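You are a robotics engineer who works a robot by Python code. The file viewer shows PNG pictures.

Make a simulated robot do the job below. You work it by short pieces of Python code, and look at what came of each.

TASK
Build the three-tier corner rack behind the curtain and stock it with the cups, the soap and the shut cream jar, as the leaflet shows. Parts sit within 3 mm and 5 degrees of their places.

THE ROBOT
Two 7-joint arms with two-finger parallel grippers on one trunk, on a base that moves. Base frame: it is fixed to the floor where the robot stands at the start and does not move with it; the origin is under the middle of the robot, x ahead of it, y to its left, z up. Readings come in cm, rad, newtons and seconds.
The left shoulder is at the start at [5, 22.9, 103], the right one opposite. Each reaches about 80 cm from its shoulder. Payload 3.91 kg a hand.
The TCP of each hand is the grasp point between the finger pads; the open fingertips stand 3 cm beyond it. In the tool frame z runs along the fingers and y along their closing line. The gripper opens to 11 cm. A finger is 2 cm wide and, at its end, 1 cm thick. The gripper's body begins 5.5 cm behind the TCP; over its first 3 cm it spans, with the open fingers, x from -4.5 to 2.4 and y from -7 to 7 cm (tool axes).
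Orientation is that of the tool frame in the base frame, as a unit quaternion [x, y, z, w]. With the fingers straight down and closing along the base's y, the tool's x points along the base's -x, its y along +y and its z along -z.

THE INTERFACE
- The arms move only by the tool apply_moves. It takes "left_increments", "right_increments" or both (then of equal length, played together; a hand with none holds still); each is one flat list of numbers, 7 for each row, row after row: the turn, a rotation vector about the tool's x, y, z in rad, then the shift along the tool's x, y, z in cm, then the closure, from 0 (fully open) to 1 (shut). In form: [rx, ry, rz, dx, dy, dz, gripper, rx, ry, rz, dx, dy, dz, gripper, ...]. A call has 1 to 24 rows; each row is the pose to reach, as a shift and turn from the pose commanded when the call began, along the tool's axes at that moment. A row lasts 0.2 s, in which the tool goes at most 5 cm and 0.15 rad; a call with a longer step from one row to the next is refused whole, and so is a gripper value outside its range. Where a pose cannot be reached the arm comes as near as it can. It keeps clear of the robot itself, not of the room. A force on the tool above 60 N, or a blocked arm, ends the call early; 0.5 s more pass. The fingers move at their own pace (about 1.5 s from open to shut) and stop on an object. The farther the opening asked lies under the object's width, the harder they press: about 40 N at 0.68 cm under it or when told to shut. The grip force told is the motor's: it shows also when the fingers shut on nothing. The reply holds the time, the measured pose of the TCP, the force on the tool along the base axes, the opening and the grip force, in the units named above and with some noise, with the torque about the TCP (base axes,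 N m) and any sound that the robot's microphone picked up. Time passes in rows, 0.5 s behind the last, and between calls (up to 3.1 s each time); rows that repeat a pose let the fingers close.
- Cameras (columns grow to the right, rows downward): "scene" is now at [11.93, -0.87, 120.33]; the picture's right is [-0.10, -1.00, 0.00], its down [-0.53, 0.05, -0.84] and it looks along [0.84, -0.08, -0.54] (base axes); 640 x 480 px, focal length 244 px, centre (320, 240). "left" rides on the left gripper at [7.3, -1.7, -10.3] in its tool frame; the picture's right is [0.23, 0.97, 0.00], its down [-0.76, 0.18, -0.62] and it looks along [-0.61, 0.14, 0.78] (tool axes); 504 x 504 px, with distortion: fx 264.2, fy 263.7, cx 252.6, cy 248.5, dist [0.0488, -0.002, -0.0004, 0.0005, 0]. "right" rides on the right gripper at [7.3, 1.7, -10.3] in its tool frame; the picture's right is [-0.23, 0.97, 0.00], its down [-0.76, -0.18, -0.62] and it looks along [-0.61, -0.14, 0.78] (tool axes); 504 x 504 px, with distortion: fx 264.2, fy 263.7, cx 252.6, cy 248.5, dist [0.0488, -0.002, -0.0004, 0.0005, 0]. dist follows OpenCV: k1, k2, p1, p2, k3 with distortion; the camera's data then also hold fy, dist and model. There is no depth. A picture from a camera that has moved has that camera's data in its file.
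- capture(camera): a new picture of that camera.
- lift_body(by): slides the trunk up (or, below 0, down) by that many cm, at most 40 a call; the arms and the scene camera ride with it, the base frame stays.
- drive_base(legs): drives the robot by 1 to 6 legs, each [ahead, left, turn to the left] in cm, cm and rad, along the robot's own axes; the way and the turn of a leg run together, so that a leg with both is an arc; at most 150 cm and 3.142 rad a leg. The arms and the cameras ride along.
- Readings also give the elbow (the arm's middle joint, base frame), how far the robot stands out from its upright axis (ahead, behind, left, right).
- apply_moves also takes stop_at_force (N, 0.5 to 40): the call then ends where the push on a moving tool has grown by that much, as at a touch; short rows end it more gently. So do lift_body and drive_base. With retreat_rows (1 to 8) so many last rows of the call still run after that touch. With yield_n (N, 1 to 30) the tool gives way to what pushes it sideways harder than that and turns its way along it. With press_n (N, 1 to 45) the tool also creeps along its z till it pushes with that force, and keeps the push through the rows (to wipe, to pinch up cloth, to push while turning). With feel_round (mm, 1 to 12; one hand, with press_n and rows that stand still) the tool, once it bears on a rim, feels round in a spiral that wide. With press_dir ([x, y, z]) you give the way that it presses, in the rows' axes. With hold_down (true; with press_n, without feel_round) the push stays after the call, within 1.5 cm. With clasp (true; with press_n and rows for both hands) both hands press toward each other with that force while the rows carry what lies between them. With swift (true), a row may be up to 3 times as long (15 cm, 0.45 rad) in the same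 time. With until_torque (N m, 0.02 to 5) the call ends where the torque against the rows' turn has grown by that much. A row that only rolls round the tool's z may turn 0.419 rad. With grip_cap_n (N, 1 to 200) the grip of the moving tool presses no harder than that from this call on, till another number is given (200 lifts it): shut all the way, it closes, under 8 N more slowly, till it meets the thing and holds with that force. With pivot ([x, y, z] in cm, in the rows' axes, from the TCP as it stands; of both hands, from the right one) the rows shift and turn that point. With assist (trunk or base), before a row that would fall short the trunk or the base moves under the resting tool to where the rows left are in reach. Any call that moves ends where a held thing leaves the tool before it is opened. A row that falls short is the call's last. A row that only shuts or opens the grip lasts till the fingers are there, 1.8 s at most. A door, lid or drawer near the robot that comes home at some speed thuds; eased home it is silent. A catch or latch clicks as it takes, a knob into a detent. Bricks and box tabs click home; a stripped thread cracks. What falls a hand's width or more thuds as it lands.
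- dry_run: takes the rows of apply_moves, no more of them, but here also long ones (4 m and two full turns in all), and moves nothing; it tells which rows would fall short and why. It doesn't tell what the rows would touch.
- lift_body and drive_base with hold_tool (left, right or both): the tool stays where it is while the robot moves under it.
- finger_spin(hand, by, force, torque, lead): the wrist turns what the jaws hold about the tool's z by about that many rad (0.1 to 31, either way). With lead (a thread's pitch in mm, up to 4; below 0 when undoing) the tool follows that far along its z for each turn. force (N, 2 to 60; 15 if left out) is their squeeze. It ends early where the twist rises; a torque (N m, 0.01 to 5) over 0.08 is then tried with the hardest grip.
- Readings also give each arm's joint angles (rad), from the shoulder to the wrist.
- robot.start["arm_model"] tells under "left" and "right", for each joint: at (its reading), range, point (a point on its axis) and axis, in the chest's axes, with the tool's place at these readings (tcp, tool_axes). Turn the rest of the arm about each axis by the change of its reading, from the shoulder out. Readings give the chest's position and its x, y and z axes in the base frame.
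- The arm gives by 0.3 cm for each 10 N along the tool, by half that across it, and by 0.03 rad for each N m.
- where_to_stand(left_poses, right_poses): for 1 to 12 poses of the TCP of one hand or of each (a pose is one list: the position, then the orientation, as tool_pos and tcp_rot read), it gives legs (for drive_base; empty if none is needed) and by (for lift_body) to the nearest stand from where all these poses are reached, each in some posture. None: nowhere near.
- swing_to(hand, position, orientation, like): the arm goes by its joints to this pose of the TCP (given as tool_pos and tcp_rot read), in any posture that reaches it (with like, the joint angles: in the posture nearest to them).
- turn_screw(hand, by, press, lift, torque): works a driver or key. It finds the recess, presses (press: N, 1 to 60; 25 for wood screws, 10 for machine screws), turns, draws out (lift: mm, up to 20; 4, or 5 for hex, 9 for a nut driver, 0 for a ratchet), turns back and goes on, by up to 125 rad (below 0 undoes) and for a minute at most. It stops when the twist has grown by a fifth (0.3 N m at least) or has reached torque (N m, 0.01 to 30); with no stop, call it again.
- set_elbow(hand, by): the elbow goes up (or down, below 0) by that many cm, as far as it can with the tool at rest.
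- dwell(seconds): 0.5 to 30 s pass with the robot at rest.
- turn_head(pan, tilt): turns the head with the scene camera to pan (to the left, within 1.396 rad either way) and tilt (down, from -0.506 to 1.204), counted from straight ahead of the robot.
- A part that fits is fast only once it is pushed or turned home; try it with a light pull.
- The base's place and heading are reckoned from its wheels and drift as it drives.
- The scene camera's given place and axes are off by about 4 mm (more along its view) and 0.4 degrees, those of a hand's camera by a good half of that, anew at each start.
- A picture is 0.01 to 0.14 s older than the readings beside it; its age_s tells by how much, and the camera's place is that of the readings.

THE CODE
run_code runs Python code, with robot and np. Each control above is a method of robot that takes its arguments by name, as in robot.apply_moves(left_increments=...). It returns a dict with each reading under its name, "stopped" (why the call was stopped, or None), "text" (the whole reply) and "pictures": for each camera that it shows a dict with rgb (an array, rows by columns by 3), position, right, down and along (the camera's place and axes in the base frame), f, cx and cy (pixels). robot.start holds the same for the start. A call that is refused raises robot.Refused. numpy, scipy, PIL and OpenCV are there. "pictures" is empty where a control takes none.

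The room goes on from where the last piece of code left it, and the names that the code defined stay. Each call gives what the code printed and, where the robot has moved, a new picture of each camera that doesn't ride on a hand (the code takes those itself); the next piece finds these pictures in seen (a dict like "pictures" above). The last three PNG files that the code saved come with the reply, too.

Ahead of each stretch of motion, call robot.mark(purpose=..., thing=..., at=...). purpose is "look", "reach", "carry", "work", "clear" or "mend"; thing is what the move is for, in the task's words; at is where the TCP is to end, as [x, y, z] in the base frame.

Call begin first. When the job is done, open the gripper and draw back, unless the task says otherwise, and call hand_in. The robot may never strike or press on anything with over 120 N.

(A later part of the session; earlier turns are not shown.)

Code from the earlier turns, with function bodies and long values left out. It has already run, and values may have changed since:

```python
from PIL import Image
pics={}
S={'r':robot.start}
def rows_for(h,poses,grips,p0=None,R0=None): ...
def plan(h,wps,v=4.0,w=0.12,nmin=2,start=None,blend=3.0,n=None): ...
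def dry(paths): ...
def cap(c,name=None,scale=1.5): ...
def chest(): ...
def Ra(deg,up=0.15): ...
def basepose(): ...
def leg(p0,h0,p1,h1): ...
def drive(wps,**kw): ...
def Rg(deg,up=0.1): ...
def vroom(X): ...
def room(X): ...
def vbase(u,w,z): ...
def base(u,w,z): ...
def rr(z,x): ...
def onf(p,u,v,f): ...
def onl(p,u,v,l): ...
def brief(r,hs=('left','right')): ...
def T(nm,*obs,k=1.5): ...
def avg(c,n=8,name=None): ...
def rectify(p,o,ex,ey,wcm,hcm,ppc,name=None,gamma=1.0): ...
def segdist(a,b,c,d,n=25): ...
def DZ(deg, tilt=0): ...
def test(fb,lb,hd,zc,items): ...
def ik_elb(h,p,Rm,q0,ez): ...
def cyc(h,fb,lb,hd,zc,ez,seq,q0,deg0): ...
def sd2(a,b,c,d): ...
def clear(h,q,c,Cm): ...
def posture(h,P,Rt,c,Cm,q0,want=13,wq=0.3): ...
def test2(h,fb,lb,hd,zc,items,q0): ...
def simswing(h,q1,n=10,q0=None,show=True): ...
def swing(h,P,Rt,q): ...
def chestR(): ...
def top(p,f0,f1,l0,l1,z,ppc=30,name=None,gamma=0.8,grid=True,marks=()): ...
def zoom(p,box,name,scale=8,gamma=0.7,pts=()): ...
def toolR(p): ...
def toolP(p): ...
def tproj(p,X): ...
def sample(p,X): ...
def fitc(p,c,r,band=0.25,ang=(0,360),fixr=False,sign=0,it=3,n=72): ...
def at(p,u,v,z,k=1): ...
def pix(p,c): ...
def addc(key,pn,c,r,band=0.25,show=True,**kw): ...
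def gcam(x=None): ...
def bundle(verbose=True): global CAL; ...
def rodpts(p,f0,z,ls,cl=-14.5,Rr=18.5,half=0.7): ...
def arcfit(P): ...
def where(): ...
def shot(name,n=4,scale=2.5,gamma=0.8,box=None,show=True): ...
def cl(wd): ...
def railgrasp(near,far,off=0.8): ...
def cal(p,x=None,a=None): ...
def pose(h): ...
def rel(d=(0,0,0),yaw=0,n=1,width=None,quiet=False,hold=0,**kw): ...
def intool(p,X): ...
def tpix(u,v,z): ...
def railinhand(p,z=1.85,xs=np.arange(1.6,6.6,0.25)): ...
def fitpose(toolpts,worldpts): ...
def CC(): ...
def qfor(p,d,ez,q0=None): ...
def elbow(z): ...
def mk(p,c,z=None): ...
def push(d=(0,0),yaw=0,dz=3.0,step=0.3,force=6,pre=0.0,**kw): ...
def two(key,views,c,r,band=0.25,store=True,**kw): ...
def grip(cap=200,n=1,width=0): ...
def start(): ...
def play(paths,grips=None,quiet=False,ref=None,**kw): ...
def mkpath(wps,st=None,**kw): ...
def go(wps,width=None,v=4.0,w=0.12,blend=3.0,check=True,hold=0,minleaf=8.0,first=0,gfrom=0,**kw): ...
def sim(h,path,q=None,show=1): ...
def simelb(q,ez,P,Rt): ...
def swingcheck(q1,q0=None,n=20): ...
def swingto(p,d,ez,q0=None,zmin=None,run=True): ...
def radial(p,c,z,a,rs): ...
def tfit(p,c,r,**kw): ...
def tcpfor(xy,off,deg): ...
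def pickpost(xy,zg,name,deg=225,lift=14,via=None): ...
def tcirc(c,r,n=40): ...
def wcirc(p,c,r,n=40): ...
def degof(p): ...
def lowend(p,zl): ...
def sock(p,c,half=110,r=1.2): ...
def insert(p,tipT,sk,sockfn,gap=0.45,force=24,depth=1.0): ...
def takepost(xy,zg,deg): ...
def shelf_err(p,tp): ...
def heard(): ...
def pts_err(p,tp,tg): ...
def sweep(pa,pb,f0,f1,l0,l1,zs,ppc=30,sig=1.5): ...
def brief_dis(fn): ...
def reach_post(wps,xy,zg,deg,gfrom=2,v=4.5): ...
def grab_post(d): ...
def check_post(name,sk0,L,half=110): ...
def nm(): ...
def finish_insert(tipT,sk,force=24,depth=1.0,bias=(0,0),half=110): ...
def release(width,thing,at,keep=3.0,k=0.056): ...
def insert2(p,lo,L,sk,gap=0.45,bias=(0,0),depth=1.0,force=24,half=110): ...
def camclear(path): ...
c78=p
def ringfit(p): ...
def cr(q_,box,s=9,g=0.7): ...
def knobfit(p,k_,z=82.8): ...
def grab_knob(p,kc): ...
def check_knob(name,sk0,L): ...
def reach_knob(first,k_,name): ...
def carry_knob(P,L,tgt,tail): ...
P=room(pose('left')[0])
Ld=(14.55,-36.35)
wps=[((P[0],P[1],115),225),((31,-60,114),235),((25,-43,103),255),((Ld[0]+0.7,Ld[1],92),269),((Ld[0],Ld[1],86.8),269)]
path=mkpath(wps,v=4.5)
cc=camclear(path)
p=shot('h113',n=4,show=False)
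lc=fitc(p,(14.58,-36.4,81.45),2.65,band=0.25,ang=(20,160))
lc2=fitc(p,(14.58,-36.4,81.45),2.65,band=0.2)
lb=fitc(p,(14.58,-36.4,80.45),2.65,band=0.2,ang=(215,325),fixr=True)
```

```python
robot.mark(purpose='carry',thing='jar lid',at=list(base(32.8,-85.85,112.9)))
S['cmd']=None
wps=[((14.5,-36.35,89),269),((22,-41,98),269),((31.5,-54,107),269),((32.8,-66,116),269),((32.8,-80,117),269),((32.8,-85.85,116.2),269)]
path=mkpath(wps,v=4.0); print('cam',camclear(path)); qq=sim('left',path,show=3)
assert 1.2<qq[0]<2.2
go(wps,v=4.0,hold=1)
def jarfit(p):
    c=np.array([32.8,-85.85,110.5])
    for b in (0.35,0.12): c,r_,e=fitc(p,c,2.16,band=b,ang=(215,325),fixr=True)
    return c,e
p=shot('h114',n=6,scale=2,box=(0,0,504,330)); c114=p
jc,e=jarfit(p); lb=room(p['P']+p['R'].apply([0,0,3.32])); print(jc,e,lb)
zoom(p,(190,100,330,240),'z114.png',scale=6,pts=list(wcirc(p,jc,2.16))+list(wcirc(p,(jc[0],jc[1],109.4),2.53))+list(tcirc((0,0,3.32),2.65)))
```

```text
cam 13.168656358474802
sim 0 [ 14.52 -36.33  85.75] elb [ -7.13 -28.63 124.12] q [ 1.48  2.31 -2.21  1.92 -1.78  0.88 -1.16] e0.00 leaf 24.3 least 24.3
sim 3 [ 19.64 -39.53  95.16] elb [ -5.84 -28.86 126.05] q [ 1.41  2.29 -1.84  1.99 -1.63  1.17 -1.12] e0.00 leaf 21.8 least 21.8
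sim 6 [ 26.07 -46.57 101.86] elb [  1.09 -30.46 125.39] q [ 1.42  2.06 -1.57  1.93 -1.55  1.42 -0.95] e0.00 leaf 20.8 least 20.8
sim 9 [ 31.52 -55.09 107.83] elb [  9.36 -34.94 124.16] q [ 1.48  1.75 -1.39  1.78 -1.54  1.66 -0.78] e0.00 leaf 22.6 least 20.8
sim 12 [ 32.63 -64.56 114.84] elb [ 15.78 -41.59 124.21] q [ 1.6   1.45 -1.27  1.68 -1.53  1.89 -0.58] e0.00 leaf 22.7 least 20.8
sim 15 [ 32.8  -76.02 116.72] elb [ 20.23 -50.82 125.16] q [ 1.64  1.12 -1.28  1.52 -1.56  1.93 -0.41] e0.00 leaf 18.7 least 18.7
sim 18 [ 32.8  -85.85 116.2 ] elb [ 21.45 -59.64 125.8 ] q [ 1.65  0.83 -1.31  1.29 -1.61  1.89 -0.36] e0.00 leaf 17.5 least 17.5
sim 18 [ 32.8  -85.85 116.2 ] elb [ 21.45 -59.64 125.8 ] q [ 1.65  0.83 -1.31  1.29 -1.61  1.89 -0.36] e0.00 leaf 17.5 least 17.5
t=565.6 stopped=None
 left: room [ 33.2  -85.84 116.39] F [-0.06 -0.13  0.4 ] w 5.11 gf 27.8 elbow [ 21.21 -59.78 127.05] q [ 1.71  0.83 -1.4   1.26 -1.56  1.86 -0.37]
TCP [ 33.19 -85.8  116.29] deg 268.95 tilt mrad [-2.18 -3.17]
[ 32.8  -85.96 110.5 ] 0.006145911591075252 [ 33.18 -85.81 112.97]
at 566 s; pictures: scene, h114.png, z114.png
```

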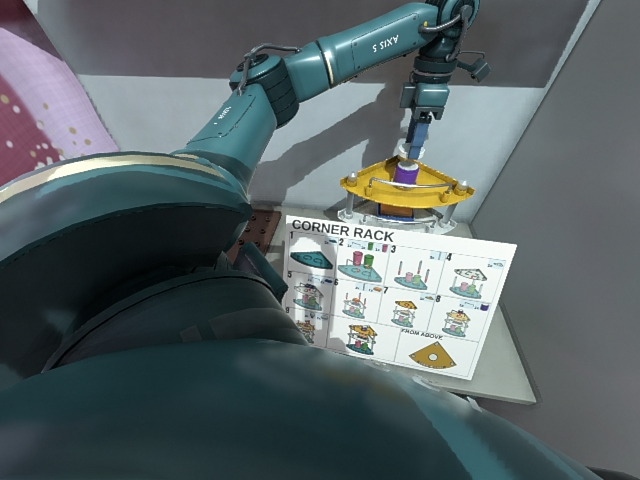

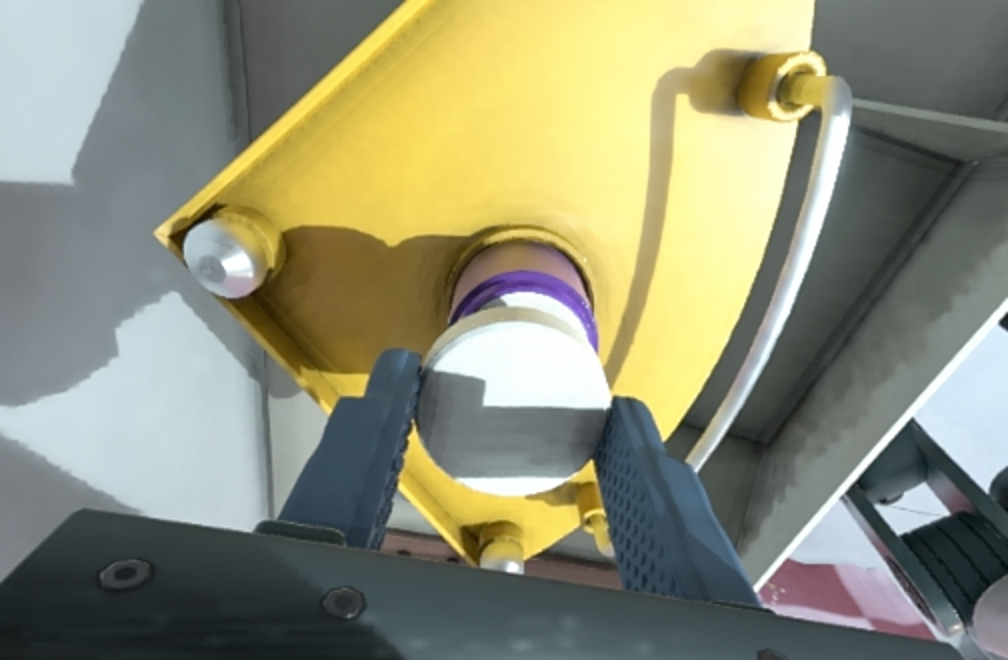

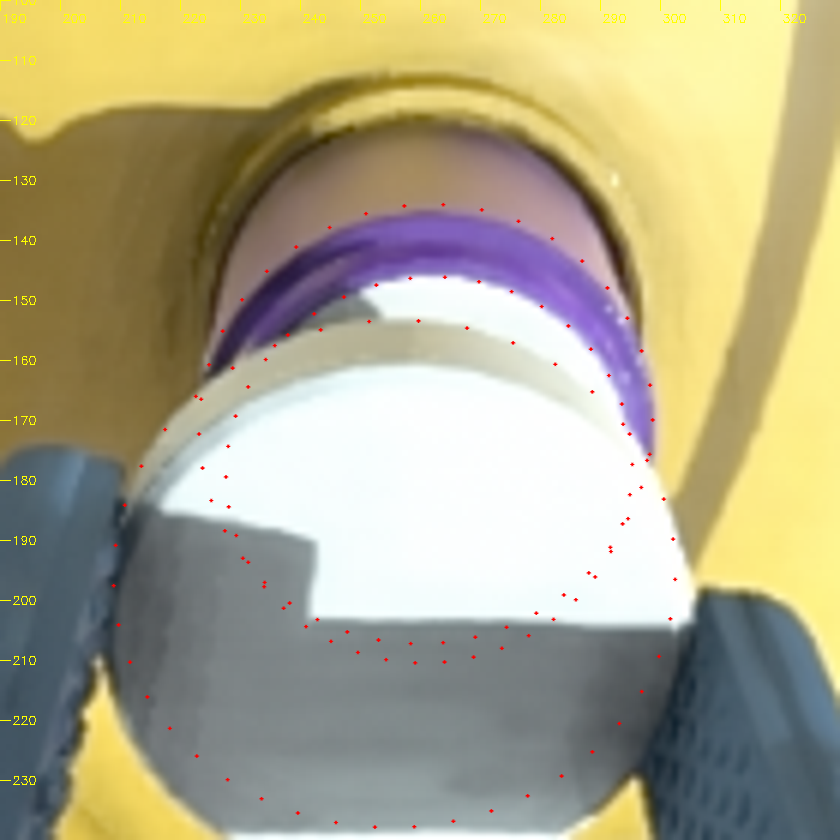

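```python
rc0,e=ringfit(c114); print(rc0,e); off=jc[:2]-rc0[:2]
d=jc-lb
rel((d[0]*0.8,d[1]*0.7,d[2]+0.45),0,n=2,hold=1,quiet=True)
p=shot('h115',n=6,show=False); c115=p
rc,e=ringfit(p); lb=room(p['P']+p['R'].apply([0,0,3.32])); d=rc[:2]+off-lb[:2]; print(rc,e,lb,'left',d)
j2=rc[:2]+off
zoom(p,(190,100,330,240),'z115.png',scale=6,pts=list(wcirc(p,rc,2.94))+list(wcirc(p,(j2[0],j2[1],109.55),2.53))+list(tcirc((0,0,3.32),2.65)))
```

```text
[ 32.82 -85.82 106.45] 0.011692631531208964
TCP [ 32.93 -85.87 114.24] deg 268.81 tilt mrad [-1.08 -1.6 ]
[ 32.77 -85.97 106.45] 0.0041779291133782455 [ 32.93 -85.87 110.92] left [-0.18 -0.24]
at 566 s; pictures: scene, z115.png
```

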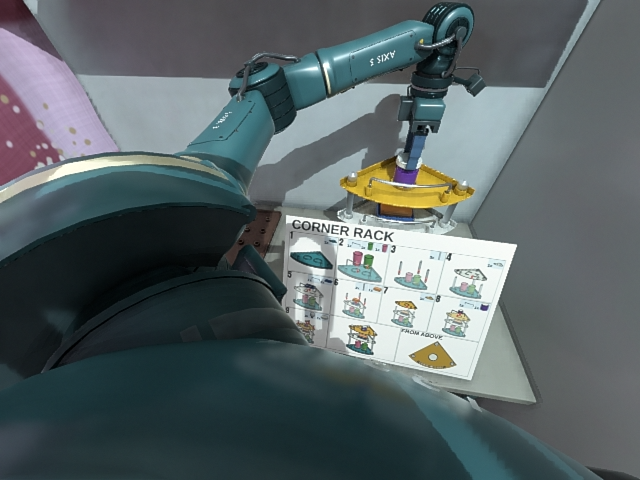

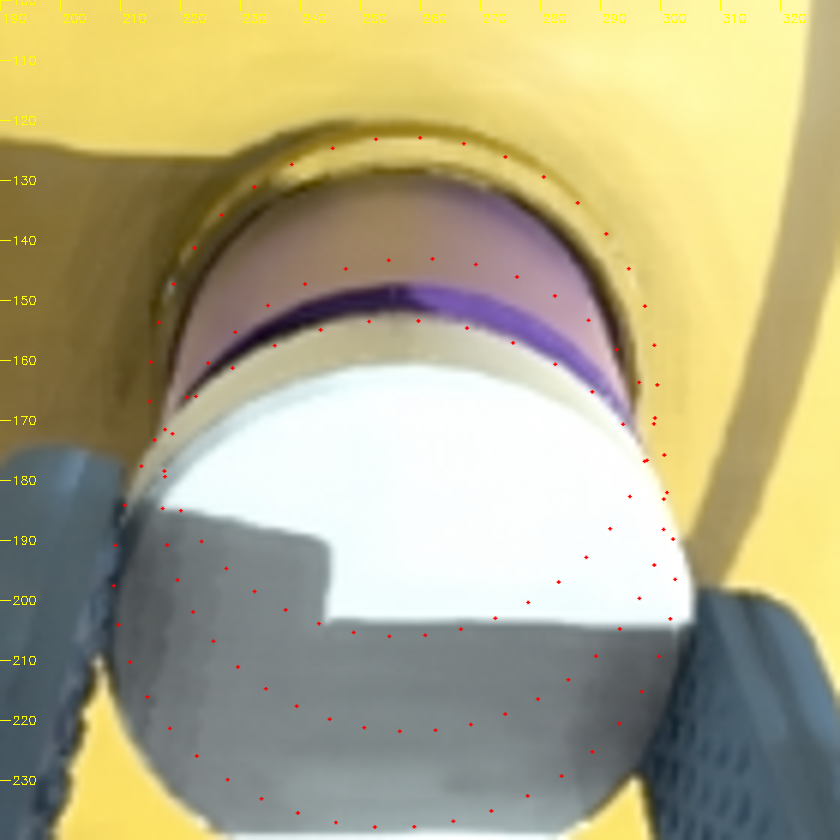

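```python
def shfit(p,c0):
    c=np.array([c0[0],c0[1],109.55])
    for b in (0.15,0.1): c,r_,e=fitc(p,c,2.53,band=b,ang=(220,320),fixr=True)
    return c,e
s0,e0=shfit(c114,(32.8,-85.96)); s1,e1=shfit(c115,(32.83,-85.88)); print(s0,e0,s1,e1)
j2=s1[:2]+jc[:2]-s0[:2]; d=j2-lb[:2]; print(j2,d)
zoom(c115,(190,100,330,240),'z115.png',scale=6,pts=list(wcirc(c115,s1,2.53))+list(tcirc((0,0,3.32),2.65)))
zoom(c114,(190,100,330,240),'z114.png',scale=6,pts=list(wcirc(c114,s0,2.53))+list(tcirc((0,0,3.32),2.65)))
```

```text
[ 32.78 -85.94 109.55] 0.004670908349312485 [ 32.83 -85.87 109.55] 0.0036196636982175874
[ 32.85 -85.9 ] [-0.08 -0.03]
at 566 s; pictures: z115.png, z114.png
```

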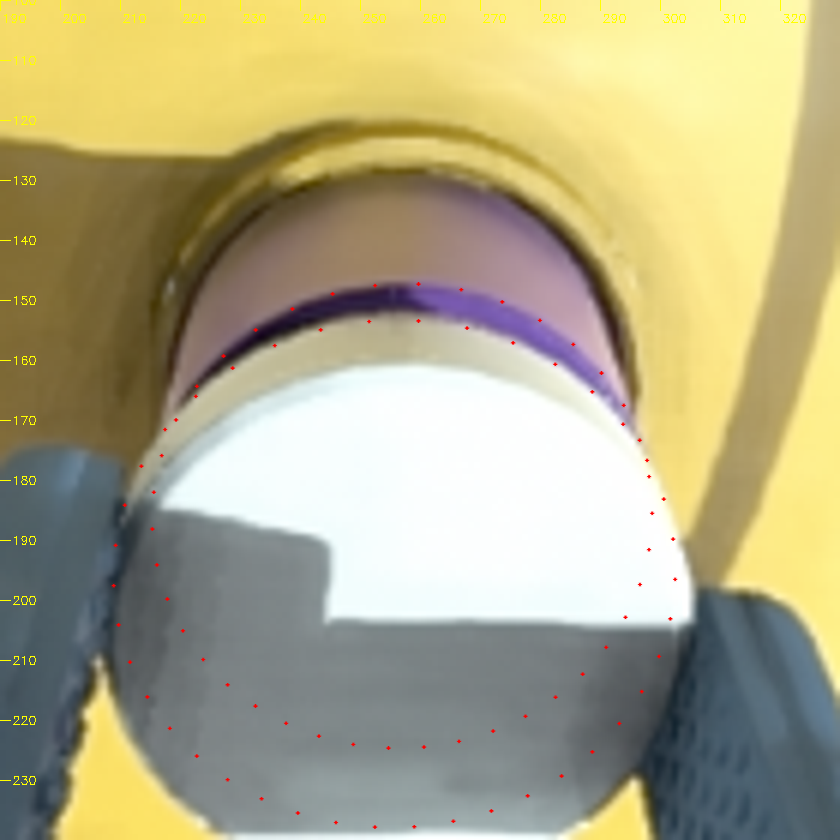

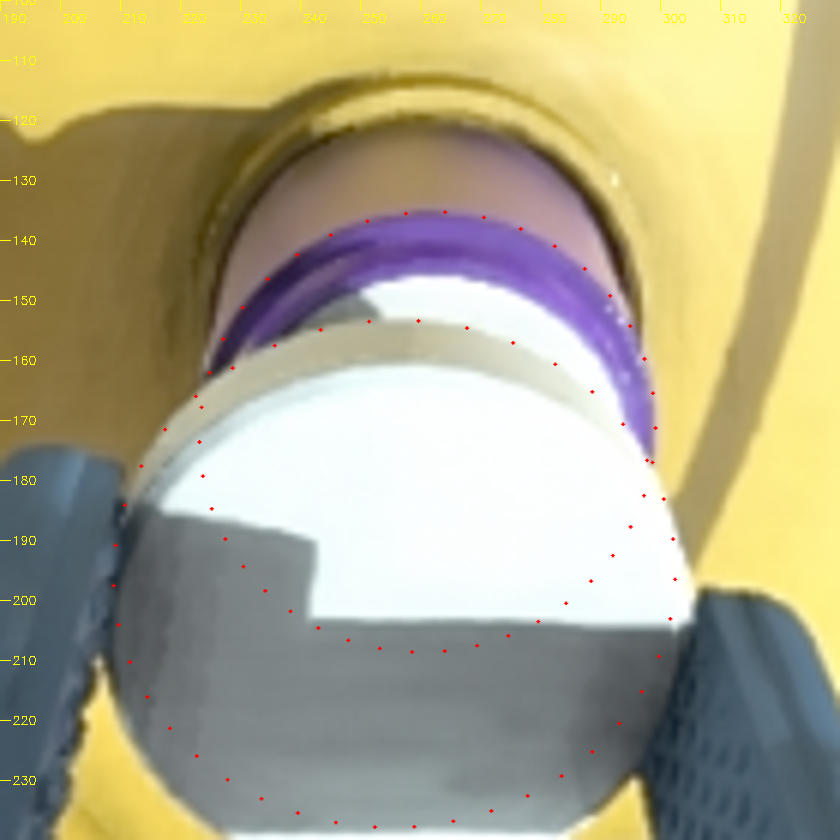

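```python
push((-0.06,-0.02),0,dz=2.0,step=0.2,force=6,pre=0.05); heard()
p=shot('h116',n=4,show=False)
lb=room(p['P']+p['R'].apply([0,0,3.32])); print('lid bottom',lb,'depth',110.5-lb[2])
zoom(p,(180,110,340,270),'z116.png',scale=5,pts=list(tcirc((0,0,3.32),2.65))+list(tcirc((0,0,2.32),2.65)))
if 110.5-lb[2]>0.55:
    robot.mark(purpose='work',thing='jar lid',at=list(base(lb[0],lb[1],112.8)))
    push((0,0),0,dz=1.9,step=0.3,force=26,pre=0.0); heard()
    p=shot('h117',n=4,show=False)
    lb=room(p['P']+p['R'].apply([0,0,3.32])); print('lid bottom',lb,'depth',110.5-lb[2])
    zoom(p,(180,110,340,270),'z117.png',scale=5,pts=list(tcirc((0,0,3.32),2.65))+list(tcirc((0,0,2.32),2.65)))
```

```text
t=568.4 stopped=stopped in row 7 (left hand): the force on the tool changed by as much as was asked; the commanded pose now lies on the row's line, as far along as the tool got
 left: room [ 32.64 -85.82 113.6 ] F [0.8  0.46 0.6 ] w 5.11 gf 27.6 elbow [ 21.41 -58.67 126.13] q [ 1.66  0.86 -1.41  1.33 -1.57  1.8  -0.34]
TCP [ 32.67 -85.84 113.62] deg 268.87 tilt mrad [ 5.98 -6.47]
torque [-0.01 -0.01 -0.01]
HEARD: []
lid bottom [ 32.69 -85.86 110.3 ] depth 0.20302609191450927
at 568 s; pictures: scene, z116.png
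```

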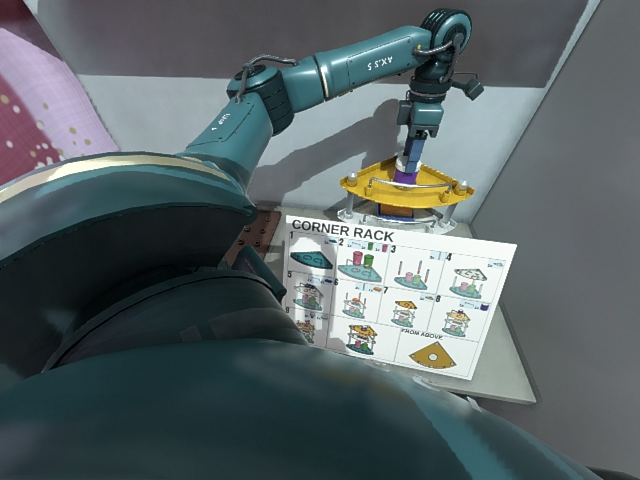

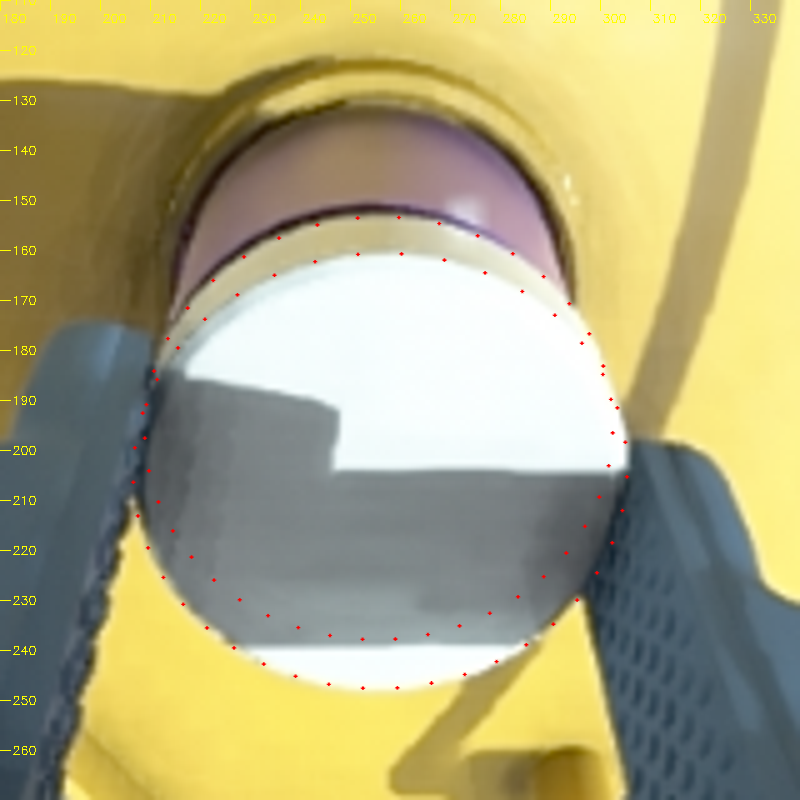

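```python
s2,e2=shfit(p,(32.83,-85.87)); print(s2,e2)
push((0.11,0.0),0,dz=1.4,step=0.2,force=9,pre=0.0); heard()
p=shot('h118',n=4,show=False)
lb=room(p['P']+p['R'].apply([0,0,3.32])); print('lid bottom',lb,'depth',110.5-lb[2])
zoom(p,(180,110,340,270),'z118.png',scale=5,pts=list(tcirc((0,0,3.32),2.65))+list(tcirc((0,0,2.32),2.65)))
```

```text
[ 32.66 -85.76 109.55] 0.009660573738656874
t=570.6 stopped=stopped in row 8 (left hand): the force on the tool changed by as much as was asked; the commanded pose now lies on the row's line, as far along as the tool got
 left: room [ 32.84 -86.11 113.16] F [-0.51 -0.37  0.  ] w 5.11 gf 27.1 elbow [ 21.73 -58.88 125.42] q [ 1.65  0.85 -1.41  1.33 -1.58  1.8  -0.34]
  >> heard: snap
TCP [ 32.83 -85.97 113.05] deg 268.91 tilt mrad [-1.07 -2.87]
torque [ 0.03  0.06 -0.04]
HEARD: ['heard: snap']
lid bottom [ 32.83 -85.98 109.73] depth 0.7696493869830334
at 571 s; pictures: scene, z118.png
```

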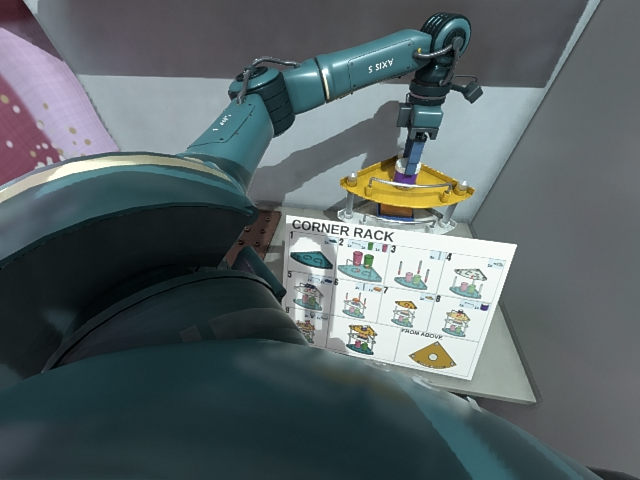

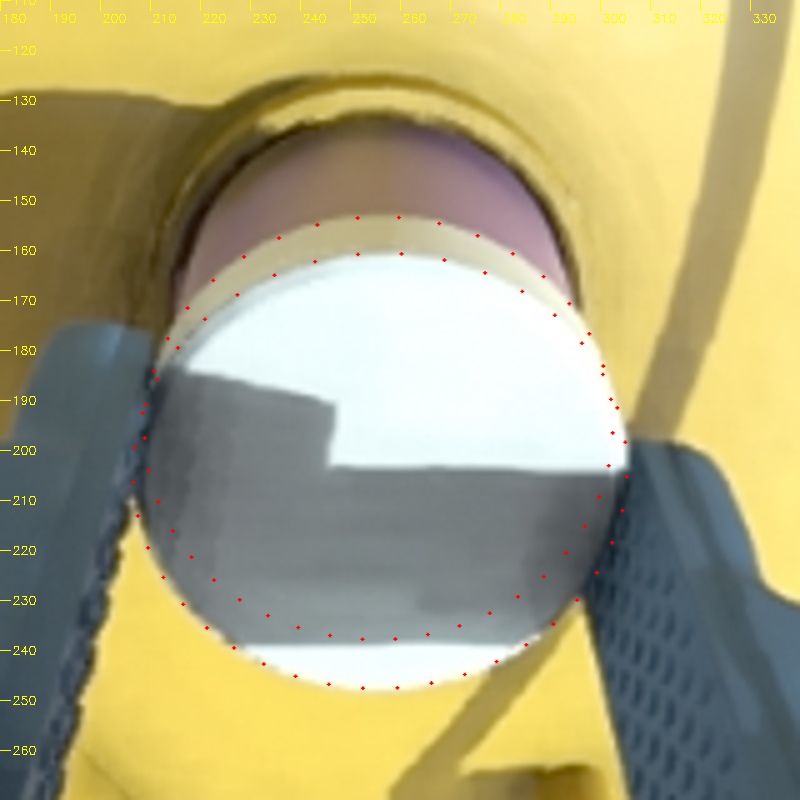

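```python
release(7.5,'jar lid',(24,-48,114))
p=shot('h119',n=3,show=False); zoom(p,(180,110,340,270),'z119.png',scale=5)
P=room(pose('left')[0])
go([((P[0],P[1],117),269),((29.5,-85,119.5),269)],v=3.5,width=11,gfrom=2,hold=0)
p=shot('h120',n=5,scale=2,box=(0,0,504,330)); c120=p
sc=robot.capture(camera='scene')['pictures']['scene']
Image.fromarray(sc['rgb'][130:240,320:500]).resize((1080,660),Image.BICUBIC).save('sc.png')
print(fitc(p,(32.8,-85.95,110.75),2.65,band=0.25))
```

```text
t=571.5 stopped=None
 left: room [ 32.86 -86.12 113.16] F [-0.04 -0.54  0.5 ] w 7.51 gf 0.0 elbow [ 21.73 -58.88 125.42] q [ 1.65  0.85 -1.41  1.33 -1.58  1.8  -0.34]
sim 3 [ 29.5 -85.  119.5] elb [ 21.22 -58.17 127.74] q [ 1.75  0.87 -1.36  1.42 -1.5   1.93 -0.25] e0.00 leaf 19.1 least 17.6
t=572.7 stopped=None
 left: room [ 29.54 -85.12 119.26] F [ 0.12 -0.38  0.2 ] w 11.03 gf 0.1 elbow [ 20.88 -57.88 129.21] q [ 1.84  0.87 -1.51  1.42 -1.44  1.87 -0.24]
TCP [ 29.53 -85.06 119.26] deg 269.41 tilt mrad [1.06 6.81]
(array([ 32.79, -85.99, 110.75]), np.float64(2.6661302888239415), 0.026937532324754564)
at 573 s; pictures: scene, z119.png, h120.png, sc.png
```

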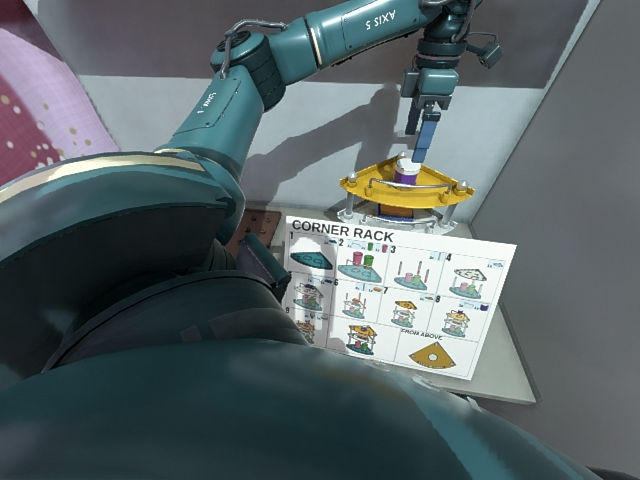

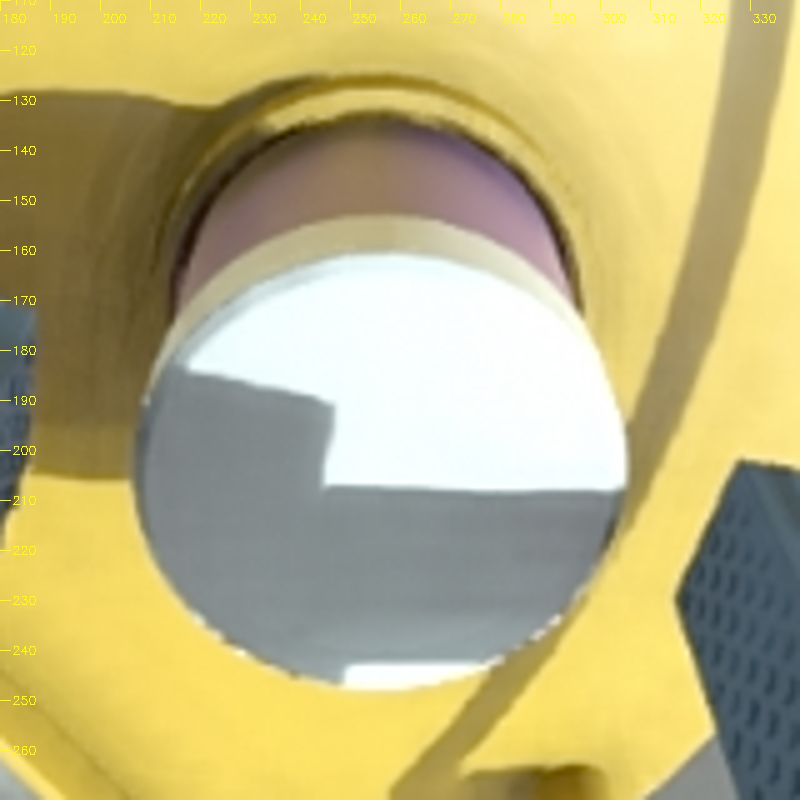

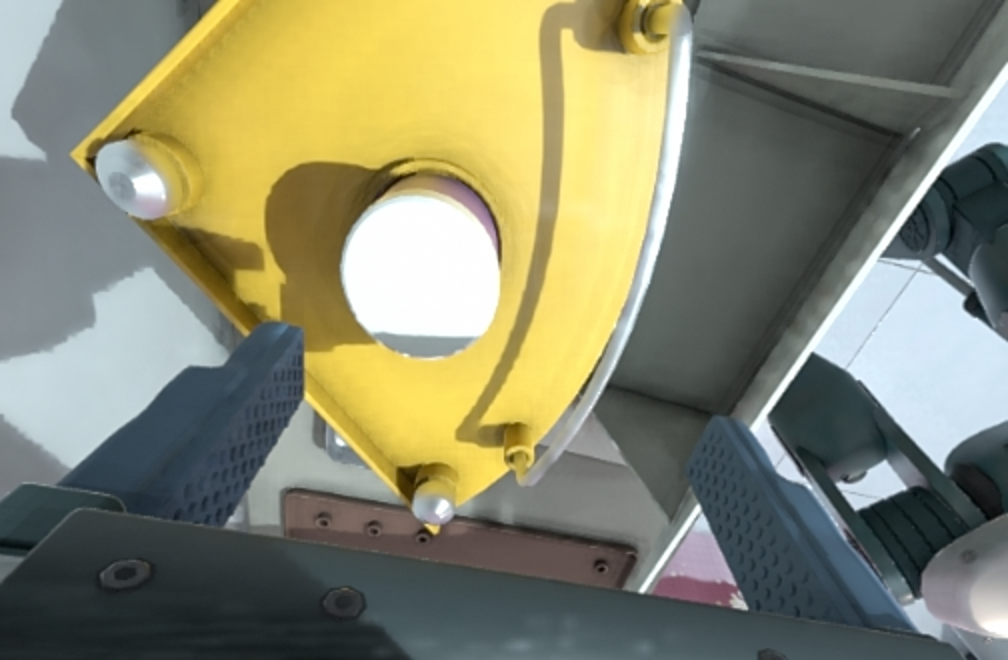

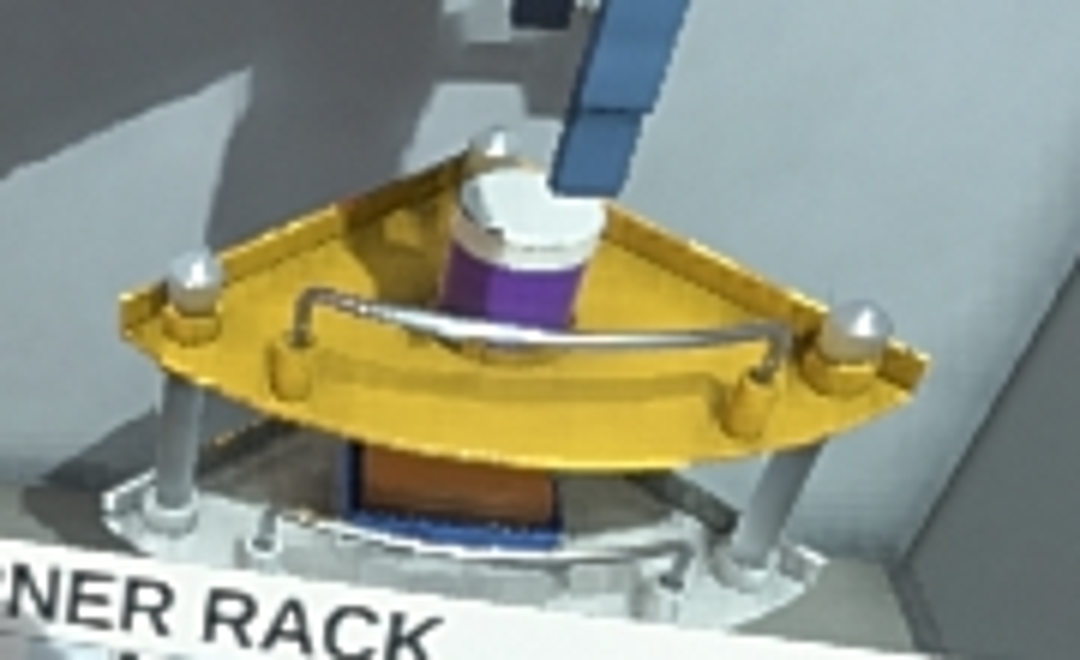

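```python
a=top(c78,23,38,-96,-75,96.42,ppc=45); b=top(c78,23,38,-96,-75,97.8,ppc=45)
Image.fromarray(np.vstack([a,b])).save('v1.png')
a=top(c120,23,31,-96,-75,109.7,ppc=55,marks=[(26.92,-93.88,0.3),(27.27,-77.64,0.3)]); b=top(c78,23,31,-96,-75,99.8,ppc=55,marks=[(26.9,-93.8,0.3),(27.24,-77.52,0.3)])
Image.fromarray(np.vstack([a,b])).save('v2.png')
for q_,z,nme in ((c120,107.8,'yellow'),(c78,97.9,'white')):
    print(nme,fitc(q_,(26.92,-93.85,z),0.77,band=0.25,ang=(-100,100)),fitc(q_,(27.25,-77.58,z),0.77,band=0.25,ang=(-150,90)))
```

```text
yellow (array([ 27.1 , -93.86, 107.8 ]), np.float64(0.41325665327137207), 0.017162774829355944) (array([ 27.34, -77.69, 107.8 ]), np.float64(0.7697403891980334), 0.007955991476034704)
white (array([ 26.73, -93.52,  97.9 ]), np.float64(1.0142950893944598), 0.008465244493981058) (array([ 27.15, -77.52,  97.9 ]), np.float64(0.7648139356008116), 0.009040789561503537)
at 573 s; pictures: v1.png, v2.png
```

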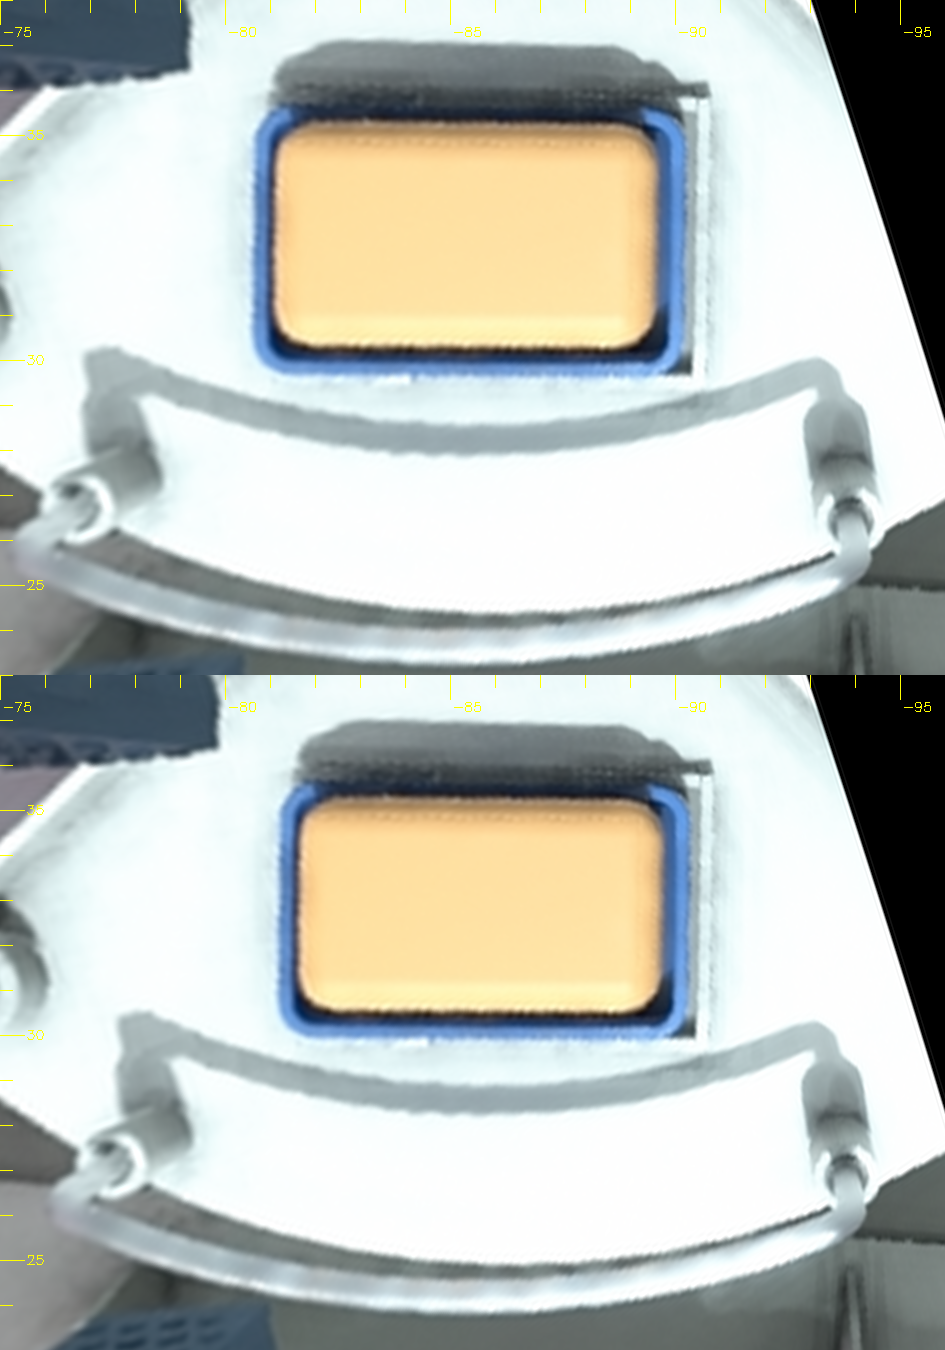

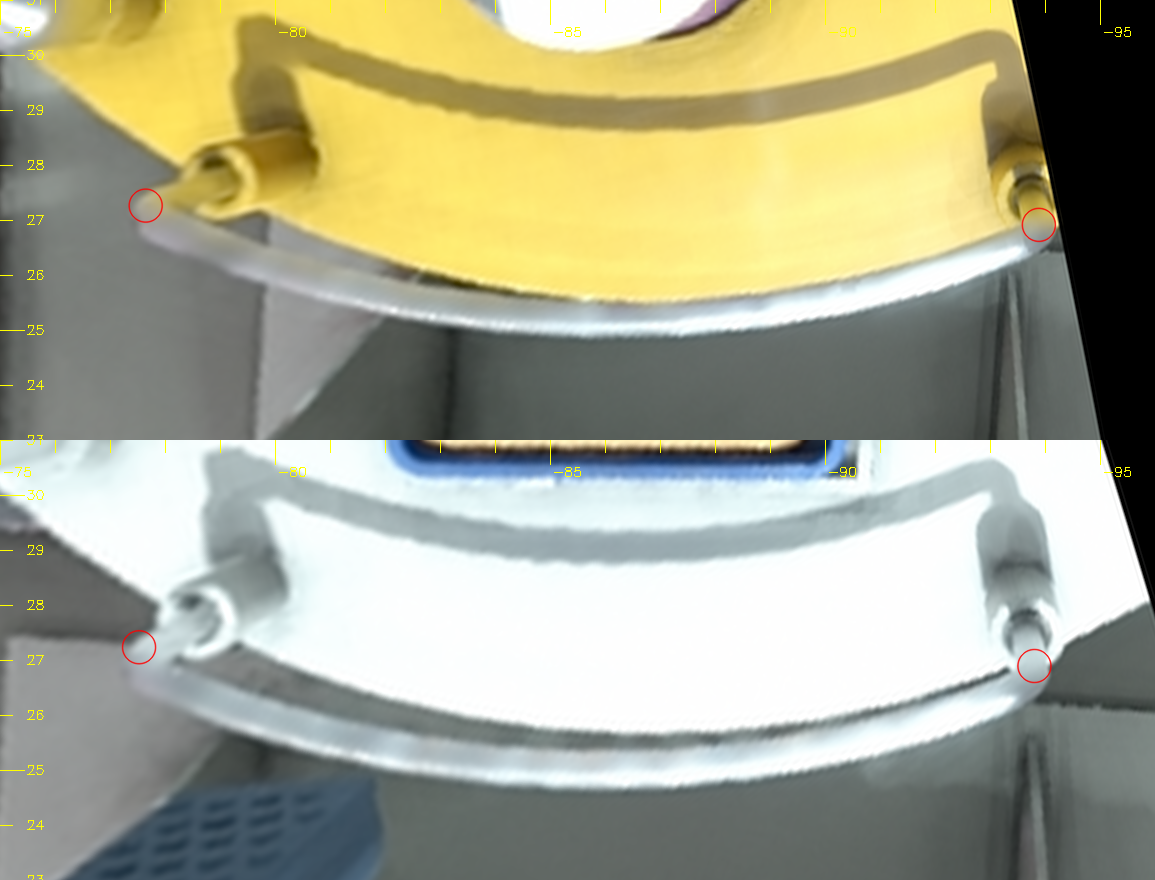

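```python
def proj_px(q_,X):
    return np.array(wcirc(q_,X,0.001,n=2))[0]
for k in list(pics.keys()):
    try:
        idx=list(pics.keys()).index(k)
        if idx<list(pics.keys()).index('h63'): continue
        if idx>list(pics.keys()).index('h86'): continue
        q_=cal(pics[k]); cp=room(np.array(q_['position']))
        if cp[1]>-60: continue
        print(k,cp.round(1),[proj_px(q_,X).round(0).tolist() for X in ((29.9,-85.8,96),(35.6,-85.8,96),(32.7,-90.3,96),(32.8,-81.2,96))])
    except Exception as e: print(k,e)
q_=cal(pics['h68']); zoom(q_,(230,170,430,320),'v68.png',scale=6)
```

```text
h63 [ 34.5 -92.5 109.8] [[305.0, 201.0], [207.0, 182.0], [279.0, 103.0], [241.0, 253.0]]
h65 [ 35.6 -88.6 116.2] [[349.0, -106.0], [295.0, 50.0], [237.0, -61.0], [391.0, 21.0]]
k101 [ 35.7 -88.5 115.2] [[356.0, -121.0], [297.0, 48.0], [235.0, -72.0], [399.0, 17.0]]
k102 [ 35.7 -88.6 113.7] [[371.0, -136.0], [303.0, 51.0], [236.0, -80.0], [414.0, 18.0]]
h68 [  27.1 -104.   116.3] [[323.0, 255.0], [273.0, 277.0], [277.0, 236.0], [315.0, 292.0]]
k103 [  26.8 -104.2  115.3] [[324.0, 264.0], [273.0, 286.0], [276.0, 245.0], [315.0, 301.0]]
k104 [  26.8 -104.2  113.5] [[328.0, 276.0], [274.0, 298.0], [278.0, 257.0], [319.0, 313.0]]
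h71 [ 27.8 -80.  116.2] [[149.0, -77.0], [75.0, 9.0], [14.0, -180.0], [173.0, 67.0]]
k105 [ 27.3 -80.2 114.8] [[138.0, -71.0], [61.0, 19.0], [-10.0, -181.0], [165.0, 78.0]]
k106 [ 26.9 -80.2 113.3] [[120.0, -75.0], [40.0, 22.0], [-48.0, -198.0], [154.0, 86.0]]
h75 [ 34.6 -92.7 113.3] [[297.0, 180.0], [215.0, 163.0], [276.0, 97.0], [244.0, 227.0]]
h76 [ 34.7 -92.9 111. ] [[303.0, 199.0], [213.0, 181.0], [280.0, 110.0], [244.0, 247.0]]
h77 [ 34.7 -92.9 111. ] [[303.0, 199.0], [213.0, 181.0], [280.0, 110.0], [244.0, 247.0]]
h78 [ 35.  -92.  124.2] [[280.0, 133.0], [225.0, 113.0], [270.0, 70.0], [239.0, 167.0]]
h83 [ 40.4 -83.6 121.7] [[251.0, 173.0], [265.0, 111.0], [303.0, 155.0], [209.0, 133.0]]
h84 [ 39.9 -84.2 120.6] [[246.0, 172.0], [259.0, 106.0], [300.0, 152.0], [200.0, 130.0]]
h85 [ 39.7 -84.2 119.7] [[246.0, 176.0], [260.0, 108.0], [302.0, 156.0], [199.0, 133.0]]
h86 [ 39.9 -84.2 119. ] [[248.0, 178.0], [262.0, 110.0], [305.0, 158.0], [200.0, 134.0]]
at 573 s; pictures: v68.png
```

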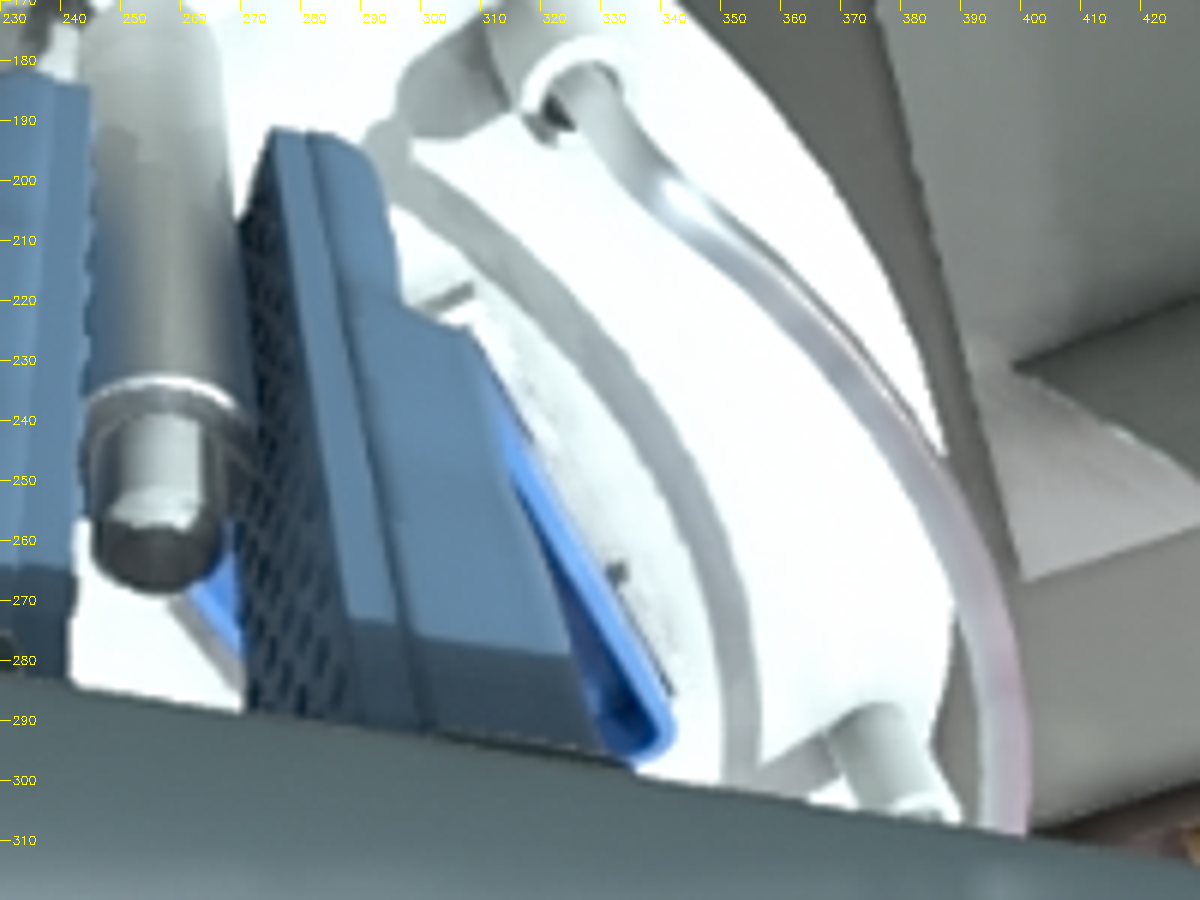

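```python
a=top(cal(pics['h71']),28,38,-86,-78,96.42,ppc=80,gamma=1.0); b=top(cal(pics['h65']),28,38,-86,-78,96.42,ppc=80,gamma=1.0)
Image.fromarray(np.hstack([a,b])).save('v1.png')
a=top(cal(pics['h65']),33,38,-92,-79,96.42,ppc=100,gamma=0.8); b=top(cal(pics['k101']),33,38,-92,-79,96.42,ppc=100,gamma=0.8)
Image.fromarray(np.vstack([a,b])).save('v2.png')
```

```text
at 573 s; pictures: v1.png, v2.png
```

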